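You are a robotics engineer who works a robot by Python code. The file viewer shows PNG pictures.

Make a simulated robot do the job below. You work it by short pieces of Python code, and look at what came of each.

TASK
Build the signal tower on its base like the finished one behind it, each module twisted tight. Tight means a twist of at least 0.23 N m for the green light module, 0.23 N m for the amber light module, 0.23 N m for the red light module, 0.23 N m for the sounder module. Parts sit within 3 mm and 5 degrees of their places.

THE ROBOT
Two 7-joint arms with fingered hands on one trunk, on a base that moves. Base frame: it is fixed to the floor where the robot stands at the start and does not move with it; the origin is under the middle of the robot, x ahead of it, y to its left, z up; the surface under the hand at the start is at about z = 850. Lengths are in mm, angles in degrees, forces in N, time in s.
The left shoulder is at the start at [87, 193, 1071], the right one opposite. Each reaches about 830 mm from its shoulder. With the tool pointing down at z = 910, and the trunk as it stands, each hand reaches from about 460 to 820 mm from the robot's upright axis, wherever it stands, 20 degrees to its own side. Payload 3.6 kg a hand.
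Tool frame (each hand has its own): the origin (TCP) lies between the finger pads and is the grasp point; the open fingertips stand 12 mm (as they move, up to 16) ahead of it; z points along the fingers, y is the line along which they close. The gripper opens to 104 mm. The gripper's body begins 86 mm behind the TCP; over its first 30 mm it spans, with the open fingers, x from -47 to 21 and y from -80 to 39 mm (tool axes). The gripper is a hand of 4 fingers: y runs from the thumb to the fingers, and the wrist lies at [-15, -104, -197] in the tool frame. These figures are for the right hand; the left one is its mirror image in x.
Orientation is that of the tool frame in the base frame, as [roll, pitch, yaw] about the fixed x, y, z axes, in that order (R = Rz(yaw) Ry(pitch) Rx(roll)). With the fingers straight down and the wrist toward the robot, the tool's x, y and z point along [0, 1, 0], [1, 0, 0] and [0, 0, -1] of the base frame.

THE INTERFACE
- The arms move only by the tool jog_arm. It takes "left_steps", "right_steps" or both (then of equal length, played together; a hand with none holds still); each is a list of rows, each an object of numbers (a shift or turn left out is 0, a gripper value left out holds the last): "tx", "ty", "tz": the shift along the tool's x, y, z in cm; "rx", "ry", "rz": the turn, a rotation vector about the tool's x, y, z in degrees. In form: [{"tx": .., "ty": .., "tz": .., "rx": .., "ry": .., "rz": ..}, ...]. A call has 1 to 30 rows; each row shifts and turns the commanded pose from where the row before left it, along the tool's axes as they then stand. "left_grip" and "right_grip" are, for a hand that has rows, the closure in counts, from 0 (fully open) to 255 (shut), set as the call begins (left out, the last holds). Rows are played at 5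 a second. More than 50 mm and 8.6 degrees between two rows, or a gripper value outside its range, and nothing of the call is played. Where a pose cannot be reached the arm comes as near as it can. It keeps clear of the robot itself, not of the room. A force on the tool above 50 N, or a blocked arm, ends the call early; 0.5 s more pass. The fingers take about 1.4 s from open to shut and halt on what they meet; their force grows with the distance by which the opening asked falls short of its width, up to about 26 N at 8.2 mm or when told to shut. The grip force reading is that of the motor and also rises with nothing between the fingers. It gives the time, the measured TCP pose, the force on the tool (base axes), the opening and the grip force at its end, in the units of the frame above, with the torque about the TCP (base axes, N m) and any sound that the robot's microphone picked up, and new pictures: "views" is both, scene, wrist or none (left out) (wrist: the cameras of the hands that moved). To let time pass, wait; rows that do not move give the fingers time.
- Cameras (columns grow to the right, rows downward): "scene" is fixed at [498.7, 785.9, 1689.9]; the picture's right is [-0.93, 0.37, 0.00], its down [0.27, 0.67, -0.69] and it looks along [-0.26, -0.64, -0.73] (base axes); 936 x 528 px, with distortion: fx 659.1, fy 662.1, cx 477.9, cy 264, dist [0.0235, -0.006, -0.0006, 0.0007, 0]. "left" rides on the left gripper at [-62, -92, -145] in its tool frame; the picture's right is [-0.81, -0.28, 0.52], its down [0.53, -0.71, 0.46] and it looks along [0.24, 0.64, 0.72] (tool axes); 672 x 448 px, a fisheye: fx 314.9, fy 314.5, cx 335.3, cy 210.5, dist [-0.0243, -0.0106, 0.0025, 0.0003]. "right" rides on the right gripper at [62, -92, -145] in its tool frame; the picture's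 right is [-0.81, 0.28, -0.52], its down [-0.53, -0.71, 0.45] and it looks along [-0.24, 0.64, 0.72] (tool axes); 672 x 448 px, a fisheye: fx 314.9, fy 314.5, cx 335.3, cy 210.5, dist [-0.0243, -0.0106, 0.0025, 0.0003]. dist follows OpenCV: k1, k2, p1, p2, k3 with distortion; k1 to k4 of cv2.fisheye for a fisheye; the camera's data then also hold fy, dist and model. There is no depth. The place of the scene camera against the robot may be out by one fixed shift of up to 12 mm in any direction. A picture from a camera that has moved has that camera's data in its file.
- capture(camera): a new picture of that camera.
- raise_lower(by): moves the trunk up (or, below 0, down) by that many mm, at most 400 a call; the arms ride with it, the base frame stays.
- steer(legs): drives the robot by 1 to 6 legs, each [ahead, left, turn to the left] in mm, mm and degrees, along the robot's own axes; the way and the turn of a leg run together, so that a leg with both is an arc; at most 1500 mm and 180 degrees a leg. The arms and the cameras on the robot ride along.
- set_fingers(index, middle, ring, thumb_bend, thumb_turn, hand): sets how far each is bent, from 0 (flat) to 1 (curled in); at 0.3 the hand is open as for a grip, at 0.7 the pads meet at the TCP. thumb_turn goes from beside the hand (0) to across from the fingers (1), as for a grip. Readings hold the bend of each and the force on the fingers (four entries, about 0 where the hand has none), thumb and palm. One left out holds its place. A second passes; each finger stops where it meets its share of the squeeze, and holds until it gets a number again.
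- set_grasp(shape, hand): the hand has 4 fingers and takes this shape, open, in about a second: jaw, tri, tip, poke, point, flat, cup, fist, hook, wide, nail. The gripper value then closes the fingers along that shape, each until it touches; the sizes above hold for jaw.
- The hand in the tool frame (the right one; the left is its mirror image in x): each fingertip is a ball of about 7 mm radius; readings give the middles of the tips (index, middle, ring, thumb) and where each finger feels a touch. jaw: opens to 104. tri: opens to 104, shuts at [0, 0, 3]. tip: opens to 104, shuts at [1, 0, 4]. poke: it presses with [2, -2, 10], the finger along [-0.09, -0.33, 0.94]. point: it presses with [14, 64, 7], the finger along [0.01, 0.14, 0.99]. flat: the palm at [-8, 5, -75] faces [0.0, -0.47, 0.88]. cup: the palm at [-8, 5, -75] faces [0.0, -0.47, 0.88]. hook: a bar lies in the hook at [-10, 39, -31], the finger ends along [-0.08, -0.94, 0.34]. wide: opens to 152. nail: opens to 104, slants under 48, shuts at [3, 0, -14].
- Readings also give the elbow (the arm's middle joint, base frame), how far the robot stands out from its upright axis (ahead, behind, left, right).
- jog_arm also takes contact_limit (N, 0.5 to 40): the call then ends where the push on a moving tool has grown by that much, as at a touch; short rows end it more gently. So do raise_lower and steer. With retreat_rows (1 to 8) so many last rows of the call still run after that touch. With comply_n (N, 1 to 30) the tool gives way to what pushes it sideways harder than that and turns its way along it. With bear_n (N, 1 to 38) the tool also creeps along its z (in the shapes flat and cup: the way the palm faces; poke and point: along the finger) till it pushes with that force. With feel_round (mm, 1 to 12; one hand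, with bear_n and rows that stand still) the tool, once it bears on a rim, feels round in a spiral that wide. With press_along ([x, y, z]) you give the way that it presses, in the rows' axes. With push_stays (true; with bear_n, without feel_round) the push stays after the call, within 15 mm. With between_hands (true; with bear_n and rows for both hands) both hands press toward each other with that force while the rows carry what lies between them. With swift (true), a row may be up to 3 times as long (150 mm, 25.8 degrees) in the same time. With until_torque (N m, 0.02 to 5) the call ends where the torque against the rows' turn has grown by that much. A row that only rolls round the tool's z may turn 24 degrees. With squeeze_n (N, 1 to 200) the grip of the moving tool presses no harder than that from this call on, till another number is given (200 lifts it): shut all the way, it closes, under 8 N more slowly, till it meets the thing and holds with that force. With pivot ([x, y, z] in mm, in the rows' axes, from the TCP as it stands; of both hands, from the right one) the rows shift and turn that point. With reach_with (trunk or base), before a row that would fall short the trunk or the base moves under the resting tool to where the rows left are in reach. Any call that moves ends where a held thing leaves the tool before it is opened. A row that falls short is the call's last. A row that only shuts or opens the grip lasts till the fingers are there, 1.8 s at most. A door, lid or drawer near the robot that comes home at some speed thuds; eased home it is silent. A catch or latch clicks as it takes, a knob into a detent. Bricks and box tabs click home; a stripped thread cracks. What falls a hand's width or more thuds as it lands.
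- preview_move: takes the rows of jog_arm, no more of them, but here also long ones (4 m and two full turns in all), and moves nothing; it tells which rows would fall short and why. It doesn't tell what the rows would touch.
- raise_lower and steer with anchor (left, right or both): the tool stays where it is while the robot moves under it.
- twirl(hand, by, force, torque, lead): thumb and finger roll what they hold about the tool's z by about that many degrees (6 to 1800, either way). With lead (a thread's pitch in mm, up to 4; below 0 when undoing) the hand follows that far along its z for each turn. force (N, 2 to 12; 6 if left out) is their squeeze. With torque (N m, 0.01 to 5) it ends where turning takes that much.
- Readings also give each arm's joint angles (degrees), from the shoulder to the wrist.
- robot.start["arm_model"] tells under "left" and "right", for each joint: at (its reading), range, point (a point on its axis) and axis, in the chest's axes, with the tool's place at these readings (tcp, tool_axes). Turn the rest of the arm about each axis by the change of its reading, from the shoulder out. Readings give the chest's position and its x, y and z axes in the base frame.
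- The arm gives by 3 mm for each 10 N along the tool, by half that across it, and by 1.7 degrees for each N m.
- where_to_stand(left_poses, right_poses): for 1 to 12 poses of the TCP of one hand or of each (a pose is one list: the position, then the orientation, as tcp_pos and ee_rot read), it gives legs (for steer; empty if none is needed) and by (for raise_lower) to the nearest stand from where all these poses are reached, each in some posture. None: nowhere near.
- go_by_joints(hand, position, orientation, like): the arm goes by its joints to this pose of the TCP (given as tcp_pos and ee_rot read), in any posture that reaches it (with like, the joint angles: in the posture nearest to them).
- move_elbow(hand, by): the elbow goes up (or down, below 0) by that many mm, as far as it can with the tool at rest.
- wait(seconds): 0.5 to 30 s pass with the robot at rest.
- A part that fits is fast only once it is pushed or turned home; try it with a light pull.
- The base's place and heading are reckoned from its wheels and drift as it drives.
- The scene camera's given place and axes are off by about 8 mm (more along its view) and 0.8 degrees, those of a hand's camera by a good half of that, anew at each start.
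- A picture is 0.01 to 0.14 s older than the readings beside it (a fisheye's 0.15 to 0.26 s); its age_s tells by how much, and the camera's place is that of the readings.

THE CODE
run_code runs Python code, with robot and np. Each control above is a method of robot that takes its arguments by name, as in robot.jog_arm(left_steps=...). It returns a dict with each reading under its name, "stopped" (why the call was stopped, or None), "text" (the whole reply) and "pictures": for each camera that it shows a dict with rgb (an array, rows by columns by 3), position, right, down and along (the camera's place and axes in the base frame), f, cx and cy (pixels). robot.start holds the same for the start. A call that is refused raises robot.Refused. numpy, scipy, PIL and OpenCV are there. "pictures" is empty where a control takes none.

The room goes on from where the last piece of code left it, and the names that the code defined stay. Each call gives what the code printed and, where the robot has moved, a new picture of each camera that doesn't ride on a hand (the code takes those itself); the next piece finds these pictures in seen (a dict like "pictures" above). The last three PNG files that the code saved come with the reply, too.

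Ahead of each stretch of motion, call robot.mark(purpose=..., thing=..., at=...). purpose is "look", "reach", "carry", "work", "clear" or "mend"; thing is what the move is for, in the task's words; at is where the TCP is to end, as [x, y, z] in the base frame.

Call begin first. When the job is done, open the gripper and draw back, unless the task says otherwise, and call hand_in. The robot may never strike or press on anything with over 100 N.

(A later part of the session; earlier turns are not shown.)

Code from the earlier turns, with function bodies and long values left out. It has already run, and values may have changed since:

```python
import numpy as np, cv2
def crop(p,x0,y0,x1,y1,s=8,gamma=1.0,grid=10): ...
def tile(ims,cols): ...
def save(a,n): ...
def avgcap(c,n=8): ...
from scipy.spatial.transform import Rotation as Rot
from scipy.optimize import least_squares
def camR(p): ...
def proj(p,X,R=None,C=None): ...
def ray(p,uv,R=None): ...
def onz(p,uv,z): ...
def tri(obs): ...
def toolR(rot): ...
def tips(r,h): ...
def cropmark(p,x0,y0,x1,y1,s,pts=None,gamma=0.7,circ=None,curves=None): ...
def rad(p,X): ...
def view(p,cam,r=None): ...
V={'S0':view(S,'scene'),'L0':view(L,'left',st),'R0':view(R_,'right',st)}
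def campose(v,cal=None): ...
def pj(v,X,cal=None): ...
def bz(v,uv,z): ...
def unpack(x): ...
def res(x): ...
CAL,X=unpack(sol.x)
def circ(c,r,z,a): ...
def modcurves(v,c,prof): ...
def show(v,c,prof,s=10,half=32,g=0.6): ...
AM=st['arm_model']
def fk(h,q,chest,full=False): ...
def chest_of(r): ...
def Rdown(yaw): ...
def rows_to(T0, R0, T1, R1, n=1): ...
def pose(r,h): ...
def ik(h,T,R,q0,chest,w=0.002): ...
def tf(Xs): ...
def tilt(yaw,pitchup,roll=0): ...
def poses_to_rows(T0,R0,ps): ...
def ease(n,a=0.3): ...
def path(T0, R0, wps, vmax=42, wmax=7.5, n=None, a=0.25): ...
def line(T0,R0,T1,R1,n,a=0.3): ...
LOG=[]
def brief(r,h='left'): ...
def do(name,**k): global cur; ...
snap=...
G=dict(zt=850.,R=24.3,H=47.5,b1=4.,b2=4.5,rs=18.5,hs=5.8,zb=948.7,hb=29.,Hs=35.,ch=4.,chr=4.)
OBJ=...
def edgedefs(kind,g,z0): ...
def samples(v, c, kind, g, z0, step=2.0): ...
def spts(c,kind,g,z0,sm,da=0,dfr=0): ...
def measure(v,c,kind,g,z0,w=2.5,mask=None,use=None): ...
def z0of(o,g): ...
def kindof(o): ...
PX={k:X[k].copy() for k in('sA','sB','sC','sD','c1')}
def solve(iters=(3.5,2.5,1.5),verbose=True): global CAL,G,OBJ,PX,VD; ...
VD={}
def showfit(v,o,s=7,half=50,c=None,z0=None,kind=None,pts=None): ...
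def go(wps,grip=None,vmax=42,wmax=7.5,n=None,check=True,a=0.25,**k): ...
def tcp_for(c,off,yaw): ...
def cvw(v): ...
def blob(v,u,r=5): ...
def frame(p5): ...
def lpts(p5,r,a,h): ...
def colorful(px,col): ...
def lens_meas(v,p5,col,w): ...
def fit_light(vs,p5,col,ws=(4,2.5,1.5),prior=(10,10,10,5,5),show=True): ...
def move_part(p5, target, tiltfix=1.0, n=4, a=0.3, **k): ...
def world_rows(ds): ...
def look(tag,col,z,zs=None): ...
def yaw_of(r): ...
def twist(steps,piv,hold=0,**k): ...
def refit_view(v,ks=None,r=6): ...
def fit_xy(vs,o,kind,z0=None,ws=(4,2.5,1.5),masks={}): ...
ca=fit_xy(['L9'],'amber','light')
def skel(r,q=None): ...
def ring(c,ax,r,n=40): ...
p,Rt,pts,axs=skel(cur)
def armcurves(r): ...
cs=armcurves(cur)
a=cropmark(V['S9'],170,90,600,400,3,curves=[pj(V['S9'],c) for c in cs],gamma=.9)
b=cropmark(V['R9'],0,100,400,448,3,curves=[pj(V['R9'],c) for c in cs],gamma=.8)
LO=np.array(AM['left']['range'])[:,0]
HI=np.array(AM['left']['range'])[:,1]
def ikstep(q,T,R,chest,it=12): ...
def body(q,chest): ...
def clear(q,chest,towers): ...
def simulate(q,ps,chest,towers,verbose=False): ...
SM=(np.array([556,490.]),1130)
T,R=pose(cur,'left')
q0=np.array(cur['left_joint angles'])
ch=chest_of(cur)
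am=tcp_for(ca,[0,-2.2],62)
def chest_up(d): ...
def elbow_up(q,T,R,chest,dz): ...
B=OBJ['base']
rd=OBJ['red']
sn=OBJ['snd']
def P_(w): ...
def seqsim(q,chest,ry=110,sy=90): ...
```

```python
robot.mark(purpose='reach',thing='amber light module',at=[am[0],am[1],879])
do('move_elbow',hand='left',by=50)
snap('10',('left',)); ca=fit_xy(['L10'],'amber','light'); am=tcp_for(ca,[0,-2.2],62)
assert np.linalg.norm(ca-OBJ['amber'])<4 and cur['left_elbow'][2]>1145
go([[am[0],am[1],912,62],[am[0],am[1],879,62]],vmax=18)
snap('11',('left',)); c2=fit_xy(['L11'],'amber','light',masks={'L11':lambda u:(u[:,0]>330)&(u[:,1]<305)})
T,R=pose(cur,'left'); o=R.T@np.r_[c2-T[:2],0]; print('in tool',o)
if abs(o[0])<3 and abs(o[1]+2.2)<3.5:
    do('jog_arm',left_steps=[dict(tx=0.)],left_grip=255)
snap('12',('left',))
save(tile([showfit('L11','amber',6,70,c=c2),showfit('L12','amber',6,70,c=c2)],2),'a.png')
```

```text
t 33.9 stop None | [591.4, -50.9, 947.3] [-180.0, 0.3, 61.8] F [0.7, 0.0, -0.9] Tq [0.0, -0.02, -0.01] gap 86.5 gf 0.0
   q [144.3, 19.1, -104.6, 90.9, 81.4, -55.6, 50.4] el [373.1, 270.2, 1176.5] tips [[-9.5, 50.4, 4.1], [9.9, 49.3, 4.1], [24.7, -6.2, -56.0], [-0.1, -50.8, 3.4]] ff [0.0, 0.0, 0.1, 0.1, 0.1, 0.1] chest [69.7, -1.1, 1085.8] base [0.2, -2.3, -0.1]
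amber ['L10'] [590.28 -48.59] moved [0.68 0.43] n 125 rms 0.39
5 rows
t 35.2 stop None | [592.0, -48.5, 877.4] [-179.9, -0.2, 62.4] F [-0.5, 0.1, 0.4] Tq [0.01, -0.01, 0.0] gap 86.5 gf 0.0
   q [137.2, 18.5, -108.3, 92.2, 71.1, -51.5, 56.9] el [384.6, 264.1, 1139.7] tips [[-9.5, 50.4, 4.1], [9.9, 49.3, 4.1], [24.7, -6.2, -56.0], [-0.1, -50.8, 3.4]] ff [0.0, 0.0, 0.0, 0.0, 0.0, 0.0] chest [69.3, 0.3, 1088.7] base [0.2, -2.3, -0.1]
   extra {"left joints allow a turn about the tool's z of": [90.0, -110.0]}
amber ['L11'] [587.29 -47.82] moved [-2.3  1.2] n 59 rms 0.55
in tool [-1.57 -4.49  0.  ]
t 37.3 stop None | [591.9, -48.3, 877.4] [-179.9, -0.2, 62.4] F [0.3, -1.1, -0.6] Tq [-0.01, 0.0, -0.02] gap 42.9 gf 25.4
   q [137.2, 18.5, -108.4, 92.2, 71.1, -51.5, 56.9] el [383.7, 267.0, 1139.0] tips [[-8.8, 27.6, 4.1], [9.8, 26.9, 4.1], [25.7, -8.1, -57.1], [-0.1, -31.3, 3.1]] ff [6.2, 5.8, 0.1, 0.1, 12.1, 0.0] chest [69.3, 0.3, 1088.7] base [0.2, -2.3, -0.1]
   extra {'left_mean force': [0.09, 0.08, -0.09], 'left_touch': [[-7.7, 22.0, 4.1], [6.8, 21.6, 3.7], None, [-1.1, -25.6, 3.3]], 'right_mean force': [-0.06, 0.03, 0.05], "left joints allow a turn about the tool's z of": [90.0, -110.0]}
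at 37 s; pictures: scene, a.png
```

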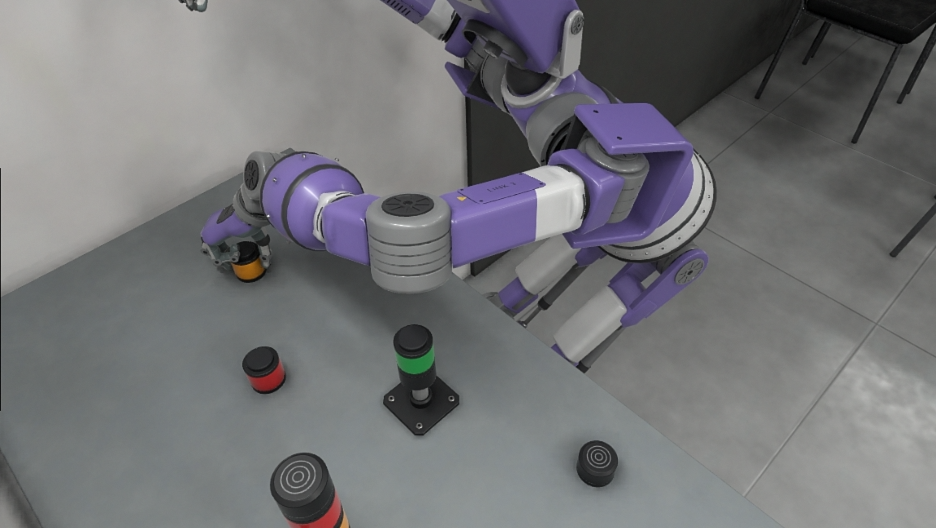

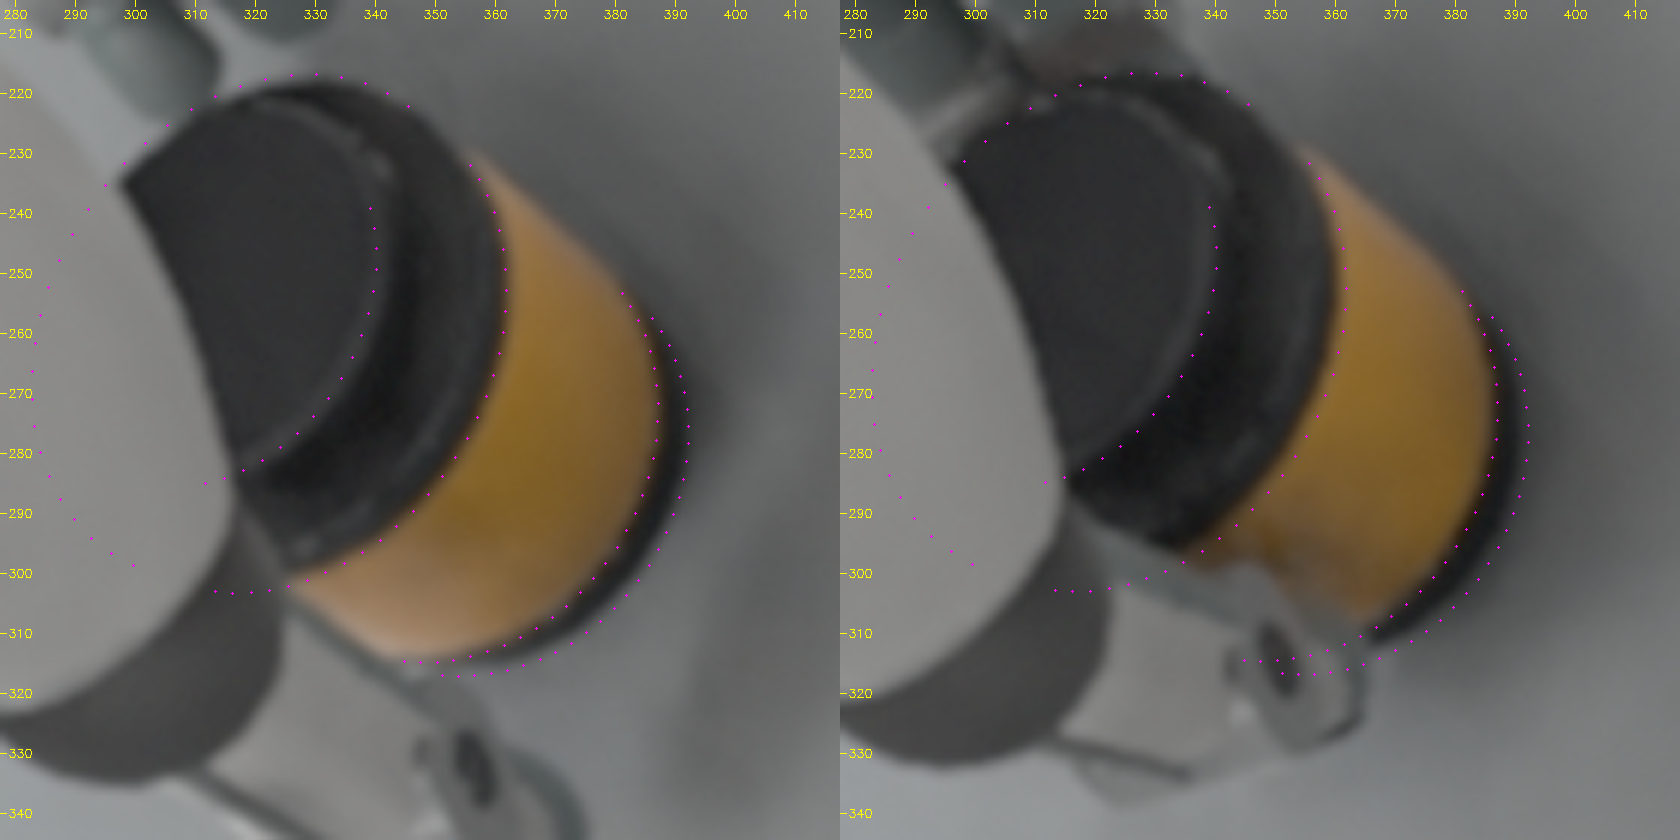

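```python
b=tcp_for(OBJ['base'],[1.0,-1.5],115)
robot.mark(purpose='carry',thing='amber light module',at=[b[0],b[1],1040])
do('raise_lower',by=100)
T,R=pose(cur,'left'); print(cur['right_tcp_pos'],cur['right_ee_rot'],cur['right_elbow'],cur['chest axes'])
wps=[[545,60,1030,76],[455,215,1058,101],[b[0],b[1],1042,115]]
q,wo,el,err=simulate(np.array(cur['left_joint angles']),path(T,R,wps),chest_of(cur),[(B,1000.5),SM]); print(wo,el,q,err)
assert wo.min()>35 and T[2]>950
go(wps)
pa=look('13','amber',cur['left_tcp_pos'][2]-30)
refit_view('R13'); pa=fit_light(['L13','S13','R13'],pa,'amber',ws=(2.5,1.5)); print(pa[:2]-B,pa[2]-G['zb']-G['H'])
save(tile([crop(V['L13'],295,210,440,345,6,.45),crop(V['S13'],380,290,455,400,8,.5)],2),'a.png')
```

```text
t 39.0 stop None | [593.0, -47.7, 977.6] [179.8, -0.2, 62.3] F [-0.9, 0.6, 0.3] Tq [0.01, -0.03, 0.02] gap 37.6 gf 26.0
   q [103.0, 17.0, -68.9, 88.2, 51.6, -76.3, 38.3] el [365.9, 258.1, 1103.6] tips [[-8.8, 27.6, 4.1], [8.7, 25.6, 3.2], [24.7, -4.9, -64.7], [-0.3, -30.2, 2.8]] ff [13.4, 10.9, 0.0, 0.0, 24.9, 0.1] chest [52.8, -0.8, 1180.4] base [0.2, -2.3, -0.1]
   extra {'left_touch': [[-9.0, 24.3, 4.3], [7.5, 21.9, 4.0], None, [-1.0, -25.1, 1.9]]}
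[481.7, -48.8, 1403.4] [169.9, -5.1, 115.3] [302.9, -302.6, 1347.8] [[0.8839, 0.0, -0.4677], [0.0, 1.0, 0.0], [0.4677, 0.0, 0.8839]]
[ 41.48 180.08] [ 147.91  495.29 1161.24] [  96.76   80.09  -50.06  142.32   65.53 -100.06   79.39] 0.00023922229215619367
12 rows
t 41.8 stop None | [400.7, 294.9, 1040.3] [-179.8, -0.1, 115.0] F [0.3, -0.1, -0.6] Tq [0.02, -0.02, 0.05] gap 37.5 gf 26.7
   q [93.2, 79.7, -46.9, 142.1, 65.1, -100.5, 78.9] el [148.8, 495.2, 1159.6] tips [[-8.8, 27.6, 4.1], [8.7, 25.6, 3.2], [24.7, -4.9, -64.7], [-0.3, -30.2, 2.8]] ff [13.2, 11.0, 0.0, 0.0, 24.7, 0.0] chest [51.6, 0.7, 1182.5] base [0.2, -2.3, -0.1]
   extra {'left_touch': [[-8.5, 24.1, 4.4], [6.7, 21.4, 4.6], None, [-1.0, -24.7, 2.6]], "left joints allow a turn about the tool's z of": [240.0, -20.0]}
L13 ['sA', 'sC', 'sD'] corr [ 0.9  -1.29  0.21  0.24  0.15 -0.07] res [ 0.24 -0.18  0.   -0.26 -0.07  0.16]
bottom [ 401.52  291.88 1013.48] tilt about x,y [1.38 0.47] sd [0.32 0.16 0.18 0.22 0.43] {'L13': 45, 'S13': 36, 'R13': 45} rms 0.83
vs base [ 1.76 -0.95] above base shoulder 66.19207522746069
R13 ['sA', 'sC', 'sD'] corr [-0.19 -0.06 -0.12  0.01 -0.08  0.02] res [-0.1   0.06 -0.04  0.2   0.03 -0.27]
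bottom [ 401.34  291.87 1013.6 ] tilt about x,y [1.39 0.52] sd [0.33 0.16 0.18 0.22 0.44] {'L13': 45, 'S13': 37, 'R13': 46} rms 0.73
[ 1.58 -0.96] 18.937645700177725
at 42 s; pictures: scene, f.png, a.png
```

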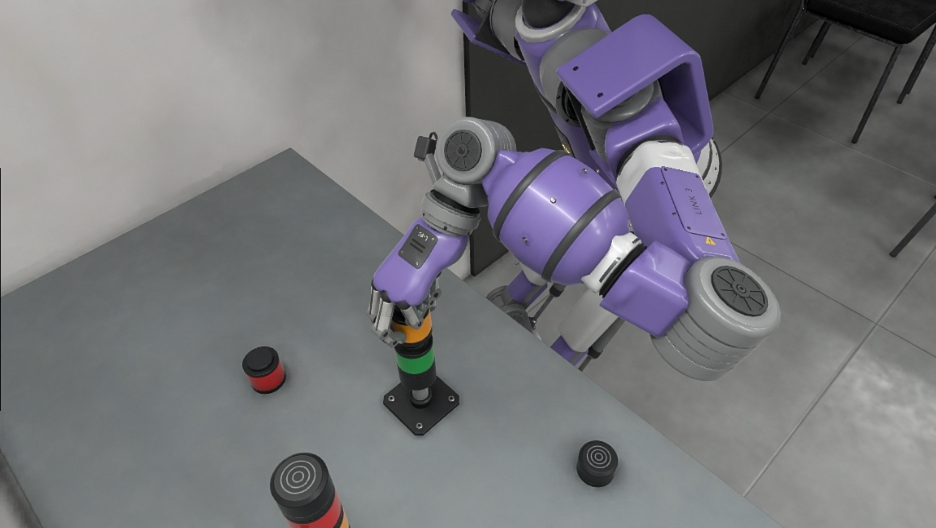

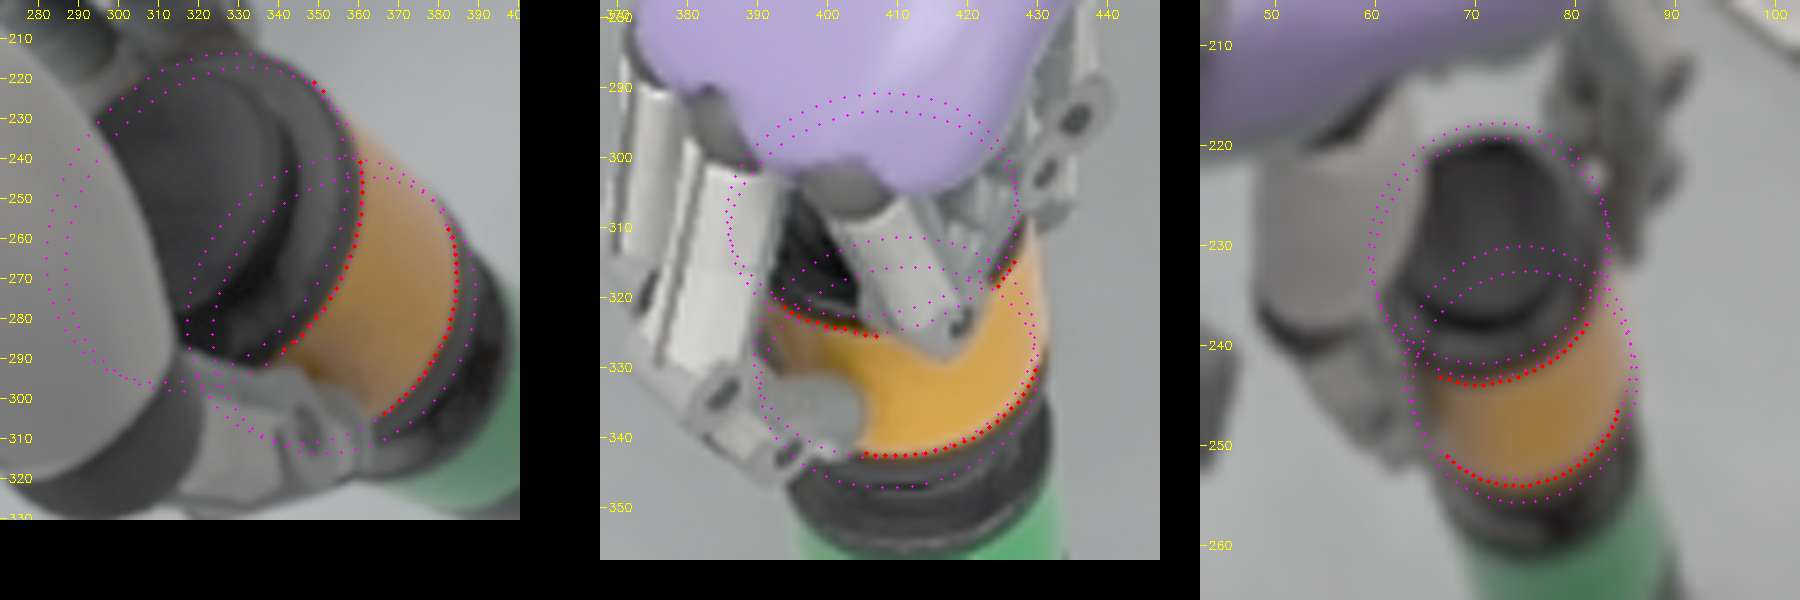

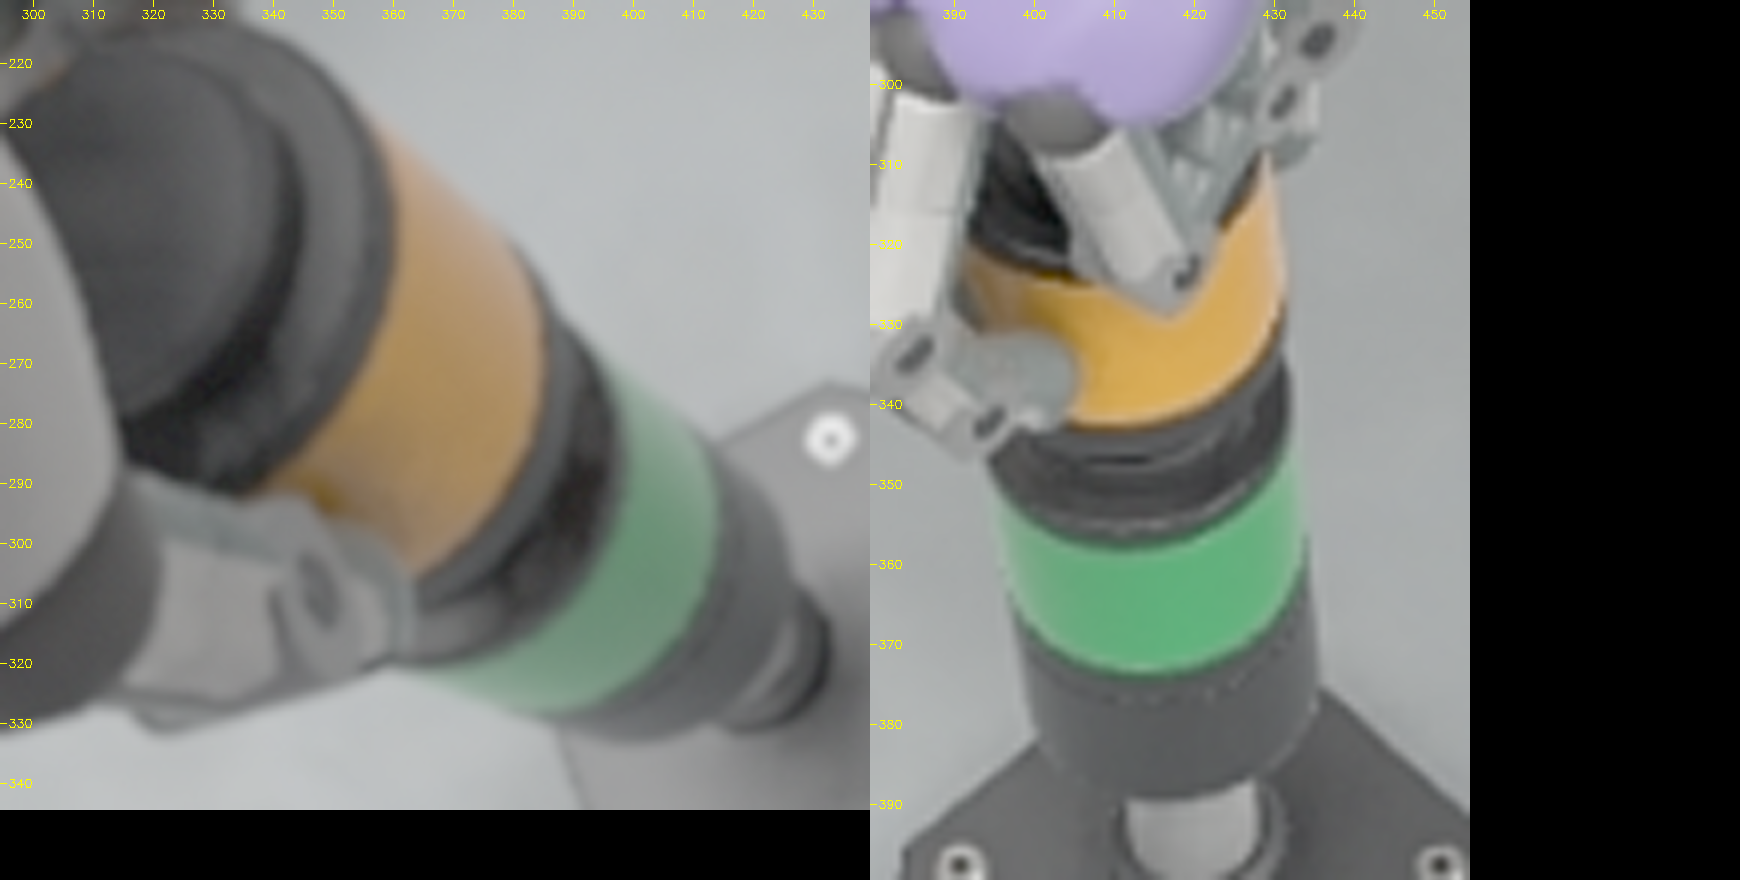

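```python
STACK={'green':np.r_[B,947.4,0,0]}
def screws(v):
    out=[]
    for k in ('sA','sB','sC','sD'):
        u0=pj(V[v],PX[k],cvw(v))[0]; H,W=V[v]['rgb'].shape[:2]
        if not(12<u0[0]<W-12 and 12<u0[1]<H-12): continue
        rr=max(3,int(round(6.3*V[v]['f']/np.linalg.norm(PX[k]-V[v]['position']))))
        try: u=blob(v,u0,rr)
        except Exception: continue
        if not np.all(np.isfinite(u)): continue
        img=V[v]['rgbf'].mean(2); yy,xx=np.mgrid[:H,:W]; d=np.hypot(xx-u[0],yy-u[1])
        if np.linalg.norm(u-u0)<4.5 and np.median(img[d<rr*.6])>np.percentile(img[(d>rr)&(d<rr+1.5)],85)+25: out.append((k,u))
    return out
def lock_view(v,ws=(3.5,2,1.5)):
    cam=V[v]['cam']; VD.setdefault(v,np.zeros(6)); pr=np.array([1,1,1,.2,.2,.2]) if cam!='scene' else np.array([.5,.5,.5,.04,.04,.04])
    for w in ws:
        sc=screws(v) if cam!='scene' else []; Ms=[(p,lens_meas(v,p,c,w)) for c,p in STACK.items()]
        def f(d):
            cv={cam:CAL[cam]+d}; r=[d/pr]
            for k,u in sc: r.append((pj(V[v],PX[k],cv)[0]-u)/.3)
            for p,m in Ms:
                if len(m):
                    e=((pj(V[v],lpts(p,G['R'],m[:,0],m[:,1]),cv)-m[:,2:4])*m[:,4:6]).sum(1)/.4; r.append(np.sign(e)*np.sqrt(2*(np.sqrt(1+e*e)-1))*.7)
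            return np.concatenate(r)
        s=least_squares(f,VD[v]); VD[v]=s.x
    print(v,[k for k,u in sc],[len(m) for p,m in Ms],'corr',s.x,'rms',np.sqrt(np.mean(s.fun**2)).round(2))
def rel(tag,col,p0,ws=(4,2.5,1.5),alt=True):
    vs=[c+tag for c in 'LSR']
    for v in vs: lock_view(v)
    p=fit_light(vs,p0,col,ws=ws); top=list(STACK.values())[-1][2]+G['H']
    print('=> offset',p[:2]-B,'gap',round(p[2]-top,2),'tilt',p[3:])
    if alt:
        for w in([vs[0],vs[1]],[vs[0],vs[2]],[vs[1],vs[2]]): q=fit_light(w,p,col,ws=(1.5,),show=False)
    T,R=pose(cur,'left'); o,Rm=frame(p); print('in tool',R.T@(o-T),'tilt',np.degrees((R.T@-Rm[:,2])[:2]))
    return p
pa=rel('13','amber',pa)
```

```text
L13 ['sA', 'sC', 'sD'] [48] corr [ 1.73 -0.54  0.07  0.37  0.08 -0.01] rms 0.46
S13 [] [61] corr [ 0.11  0.16 -0.07 -0.02  0.01 -0.  ] rms 0.29
R13 ['sA', 'sC', 'sD'] [55] corr [-0.17 -0.13 -0.09  0.02 -0.1   0.01] rms 0.27
bottom [ 401.36  291.7  1012.64] tilt about x,y [1.34 0.36] sd [0.31 0.16 0.17 0.22 0.41] {'L13': 46, 'S13': 37, 'R13': 48} rms 0.6
=> offset [ 1.6  -1.13] gap 17.87 tilt [1.34 0.36]
bottom [ 401.34  291.74 1012.69] tilt about x,y [1.43 0.45] sd [0.34 0.17 0.18 0.23 0.45] {'L13': 45, 'S13': 35} rms 0.68
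bottom [ 401.42  291.17 1013.69] tilt about x,y [1.43 0.13] sd [0.39 0.44 1.06 0.26 0.44] {'L13': 45, 'R13': 47} rms 0.26
bottom [ 400.44  291.77 1012.37] tilt about x,y [ 1.11 -0.47] sd [0.61 0.35 0.21 0.49 0.84] {'S13': 35, 'R13': 47} rms 0.41
in tool [-3.22 -0.66 27.65] tilt [1.27 0.44]
at 42 s; pictures: f.png
```

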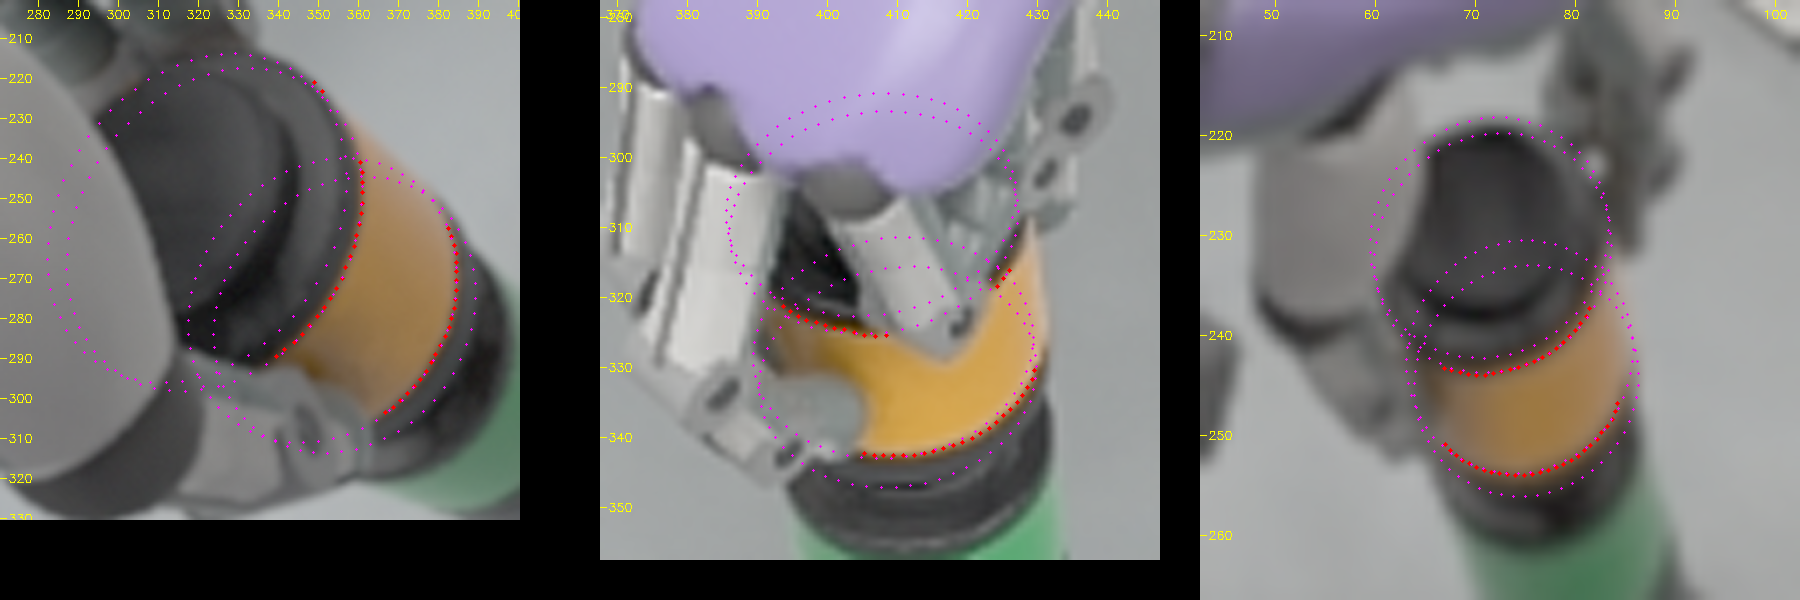

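```python
top=STACK['green'][2]+G['H']
pa_=np.array([401.1,291.6,1012.7,1.1,0.2])
do('jog_arm',left_steps=move_part(pa_,[*B,top+9],n=3))
snap('14'); pa=rel('14','amber',[*B,top+9,0,0])
def lower(p,top):
    d=B-p[:2]; gap=p[2]-top; n=int(np.ceil((gap-2+3)/1.2))
    return do('jog_arm',left_steps=world_rows([[*(d*.6),-1],[*(d*.4),-1]]+[[0,0,-1.2]]*n),contact_limit=4)
if np.linalg.norm(pa[:2]-B)<2 and pa[2]-top>7:
    lower(pa,top)
    snap('15'); pa=rel('15','amber',[*B,top+1.5,0,0])
    save(tile([crop(V['L15'],295,210,440,345,6,.45),crop(V['S15'],380,300,455,400,8,.5)],2),'a.png')
```

```text
t 42.8 stop None | [399.8, 294.1, 1034.1] [-179.6, 1.0, 115.0] F [0.3, 0.0, -0.9] Tq [0.05, 0.02, -0.03] gap 37.7 gf 25.9
   q [91.6, 81.1, -47.4, 142.8, 64.2, -97.8, 79.9] el [142.1, 498.0, 1160.7] tips [[-8.1, 28.5, 4.1], [10.3, 25.6, 4.4], [25.7, -3.9, -65.6], [-1.2, -29.6, 2.7]] ff [13.6, 11.3, 0.0, 0.1, 24.8, 0.1] chest [51.7, 0.7, 1182.4] base [0.2, -2.3, -0.1]
   extra {'left_touch': [[-8.3, 23.9, 4.1], [7.5, 22.6, 4.2], None, [-1.9, -25.3, 3.0]], "left joints allow a turn about the tool's z of": [240.0, -20.0]}
L14 ['sA', 'sC', 'sD'] [50] corr [-0.5   1.89 -0.51 -0.03 -0.05 -0.17] rms 0.45
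S14 [] [62] corr [ 0.08  0.16 -0.06 -0.02  0.01 -0.  ] rms 0.31
R14 ['sA', 'sC', 'sD'] [52] corr [-0.22 -0.04 -0.22  0.06 -0.09 -0.03] rms 0.33
bottom [ 398.77  292.01 1006.07] tilt about x,y [ 0.51 -0.36] sd [0.3  0.16 0.15 0.22 0.39] {'L14': 44, 'S14': 38, 'R14': 48} rms 0.46
=> offset [-0.99 -0.82] gap 11.3 tilt [ 0.51 -0.36]
bottom [ 398.72  292.07 1006.15] tilt about x,y [ 0.58 -0.33] sd [0.31 0.17 0.16 0.22 0.41] {'L14': 44, 'S14': 38} rms 0.43
bottom [ 398.99  292.87 1004.24] tilt about x,y [ 0.41 -0.05] sd [0.38 0.41 0.99 0.25 0.46] {'L14': 44, 'R14': 48} rms 0.35
bottom [ 398.4   290.95 1005.72] tilt about x,y [-0.45  0.42] sd [0.48 0.32 0.19 0.44 0.65] {'S14': 38, 'R14': 48} rms 0.3
in tool [-0.97 -1.63 28.06] tilt [1.32 0.94]
t 45.5 stop stopped in row 11 (left hand): the force on the tool changed by as much as was asked; the commanded pose now lies on the row's line, as far along as the tool got | [401.5, 294.9, 1026.1] [-179.7, 0.9, 115.1] F [1.0, 0.7, 0.5] Tq [0.06, -0.05, 0.03] gap 37.0 gf 25.8
   q [90.1, 81.8, -48.1, 143.0, 62.5, -96.2, 80.2] el [135.5, 497.8, 1158.1] tips [[-9.6, 28.2, 4.0], [7.8, 26.7, 3.8], [25.7, -3.9, -65.6], [0.4, -30.1, 3.1]] ff [13.9, 13.8, 0.1, 0.0, 24.6, 0.0] chest [51.6, 0.8, 1182.4] base [0.2, -2.3, -0.1]
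   extra {'left_touch': [[-8.1, 23.6, 3.9], [7.9, 22.8, 4.3], None, [-0.4, -25.0, 2.8]], "left joints allow a turn about the tool's z of": [250.0, -20.0], 'stopped in row 11 (left hand)': "the force on the tool changed by as much as was asked; the commanded pose now lies on the row's line, as far along as the tool got"}
L15 ['sA', 'sC', 'sD'] [52] corr [-0.09 -0.12  0.3   0.13 -0.08 -0.12] rms 0.41
S15 [] [62] corr [ 0.06  0.16 -0.06 -0.02  0.   -0.  ] rms 0.32
R15 ['sA', 'sC', 'sD'] [51] corr [-0.05 -0.23 -0.16  0.02 -0.06 -0.02] rms 0.33
bottom [400.04 292.79 996.68] tilt about x,y [ 0.1  -0.32] sd [0.28 0.16 0.15 0.22 0.37] {'L15': 45, 'S15': 37, 'R15': 47} rms 0.37
=> offset [ 0.28 -0.04] gap 1.91 tilt [ 0.1  -0.32]
bottom [399.98 292.84 996.75] tilt about x,y [ 0.16 -0.28] sd [0.29 0.16 0.16 0.23 0.38] {'L15': 45, 'S15': 37} rms 0.36
bottom [400.17 293.45 995.38] tilt about x,y [ 0.08 -0.04] sd [0.4  0.44 1.09 0.28 0.44] {'L15': 45, 'R15': 47} rms 0.3
bottom [399.91 291.96 996.37] tilt about x,y [-0.72 -0.  ] sd [0.46 0.32 0.2  0.46 0.66] {'S15': 37, 'R15': 47} rms 0.25
in tool [-0.83 -2.06 29.45] tilt [0.85 0.63]
at 46 s; pictures: scene, f.png, a.png
```

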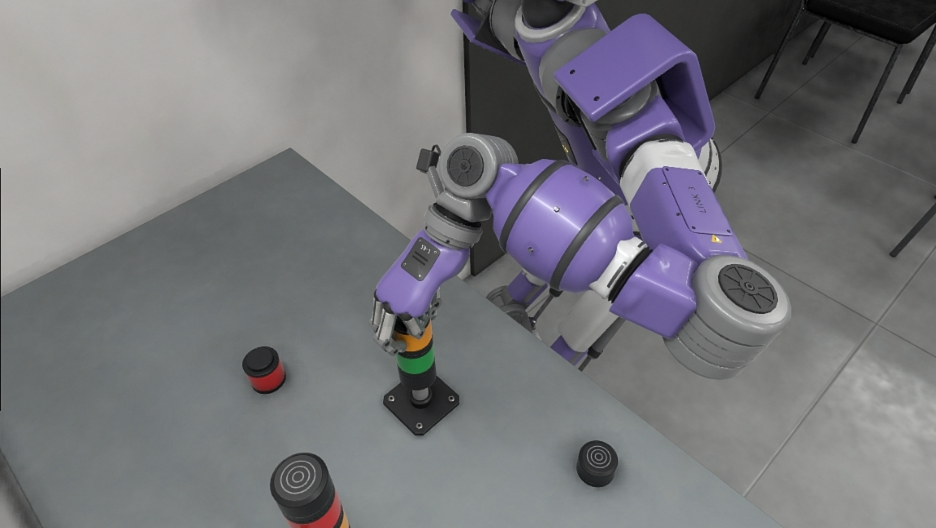

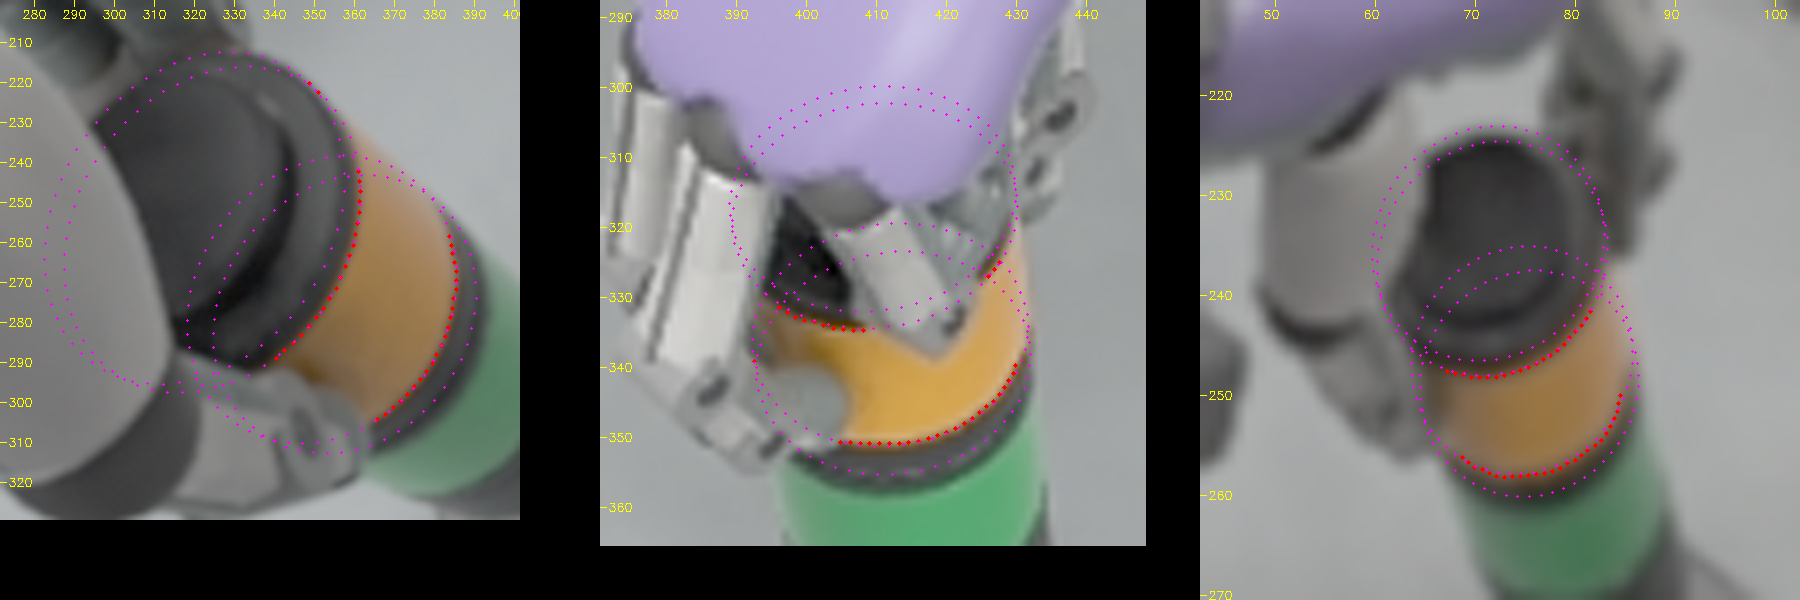

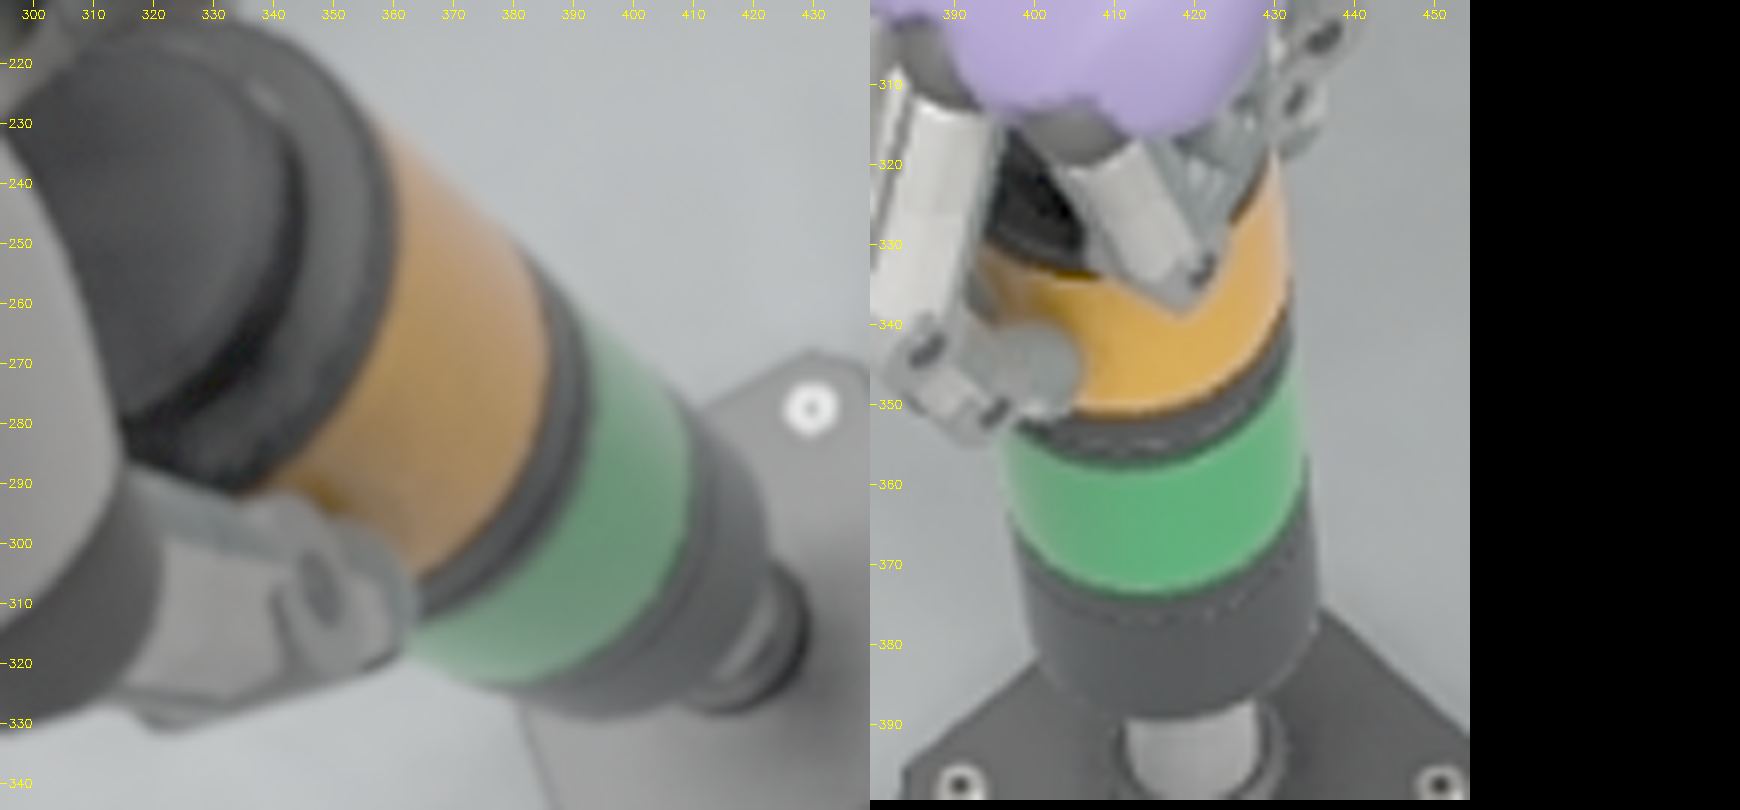

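```python
robot.mark(purpose='work',thing='amber light module',at=list(cur['left_tcp_pos']))
piv=[-0.4,-1.2,3.5]
r=twist([2,3]+[4]*16+[3,2.5,2]+[1.5]*9,piv,bear_n=4,until_torque=0.22)
snap('16'); pa=rel('16','amber',[*B,top+1,0,0],ws=(3,2,1.5),alt=False)
```

```text
t 53.1 stop stopped in row 28 (left hand): the torque grew by the amount asked; the commanded pose is now the measured one | [404.3, 292.8, 1023.7] [-180.0, 0.5, 30.1] F [2.8, 1.1, 0.4] Tq [-0.02, -0.03, 0.11] gap 36.8 gf 26.1
   q [85.2, 88.9, -47.7, 117.8, 114.0, -67.5, -33.2] el [101.9, 504.0, 1175.2] tips [[-9.6, 28.2, 4.0], [10.0, 25.2, 4.4], [25.7, -3.9, -65.6], [-1.2, -28.8, 2.3]] ff [14.5, 12.2, 0.1, 0.1, 25.4, 0.0] chest [51.8, 0.7, 1182.4] base [0.1, -2.3, -0.1]
   extra {'left_touch': [[-7.4, 24.1, 5.3], [8.1, 23.1, 4.2], None, [-1.5, -24.3, 2.9]], "left joints allow a turn about the tool's z of": [160.0, -100.0], 'stopped in row 28 (left hand)': 'the torque grew by the amount asked; the commanded pose is now the measured one'}
turned 85.0 dz -2.4 axis torque 0.113
L16 ['sB', 'sC', 'sD'] [58] corr [ 3.58 -0.12 -1.31  0.34  0.17 -0.28] rms 0.69
S16 [] [61] corr [ 0.1   0.17 -0.07 -0.02  0.01 -0.  ] rms 0.29
R16 ['sA', 'sC', 'sD'] [53] corr [-0.04 -0.51 -0.24  0.01 -0.04 -0.03] rms 0.36
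bottom [400.09 292.54 995.62] tilt about x,y [-0.47 -0.4 ] sd [0.15 0.24 0.19 0.3  0.19] {'L16': 47, 'S16': 46, 'R16': 37} rms 0.36
=> offset [ 0.33 -0.29] gap 0.84 tilt [-0.47 -0.4 ]
in tool [-3.53 -1.89 28.11] tilt [0.61 0.6 ]
at 53 s; pictures: scene, f.png
```

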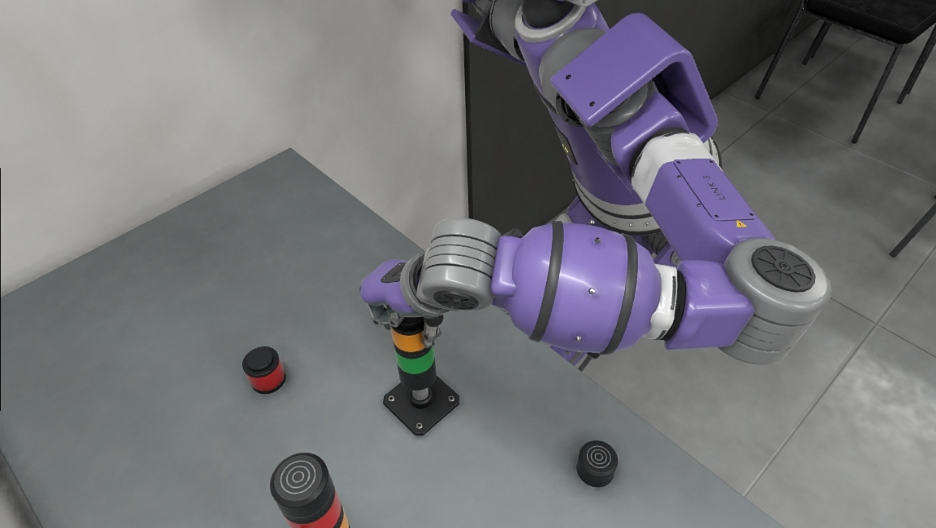

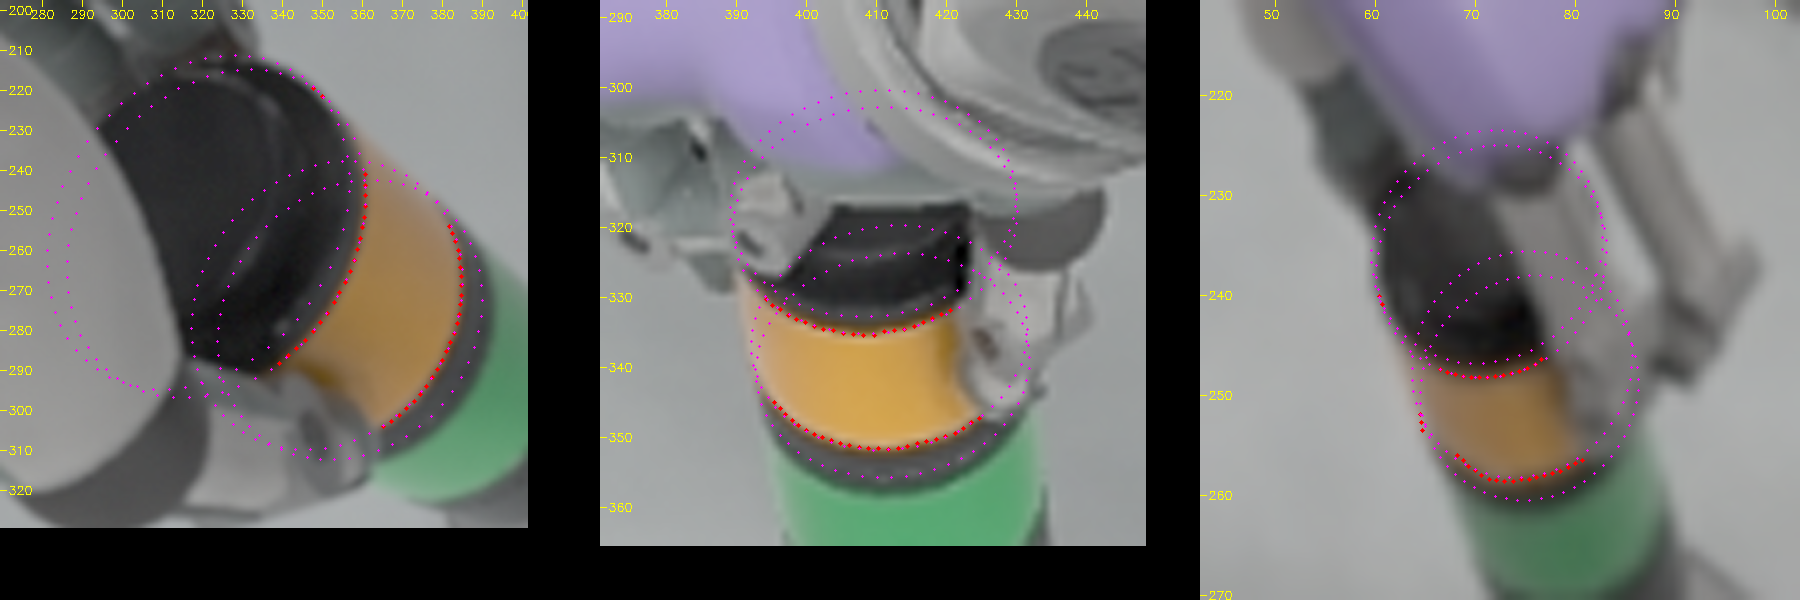

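```python
r=twist([1.0]*25,piv,bear_n=4,until_torque=0.26)
```

```text
t 57.0 stop stopped in row 11 (left hand): the torque grew by the amount asked; the commanded pose is now the measured one | [404.9, 292.4, 1022.9] [179.9, 0.4, 21.2] F [2.5, 0.2, 1.1] Tq [-0.03, -0.01, 0.43] gap 36.2 gf 26.3
   q [85.3, 85.6, -46.7, 114.0, 117.0, -73.0, -42.3] el [118.0, 504.3, 1165.4] tips [[-9.6, 28.2, 4.0], [9.0, 26.6, 3.7], [25.7, -3.9, -65.6], [-1.4, -29.8, 3.7]] ff [13.7, 15.0, 0.0, 0.0, 24.1, 0.0] chest [51.8, 0.6, 1182.4] base [0.2, -2.3, -0.1]
   extra {'left_touch': [[-8.2, 23.8, 3.5], [7.2, 23.5, 3.9], None, [-2.3, -25.5, 3.2]], "left joints allow a turn about the tool's z of": [150.0, -110.0], 'stopped in row 11 (left hand)': 'the torque grew by the amount asked; the commanded pose is now the measured one'}
turned 8.9 dz -0.8 axis torque 0.433
at 57 s; pictures: scene
```

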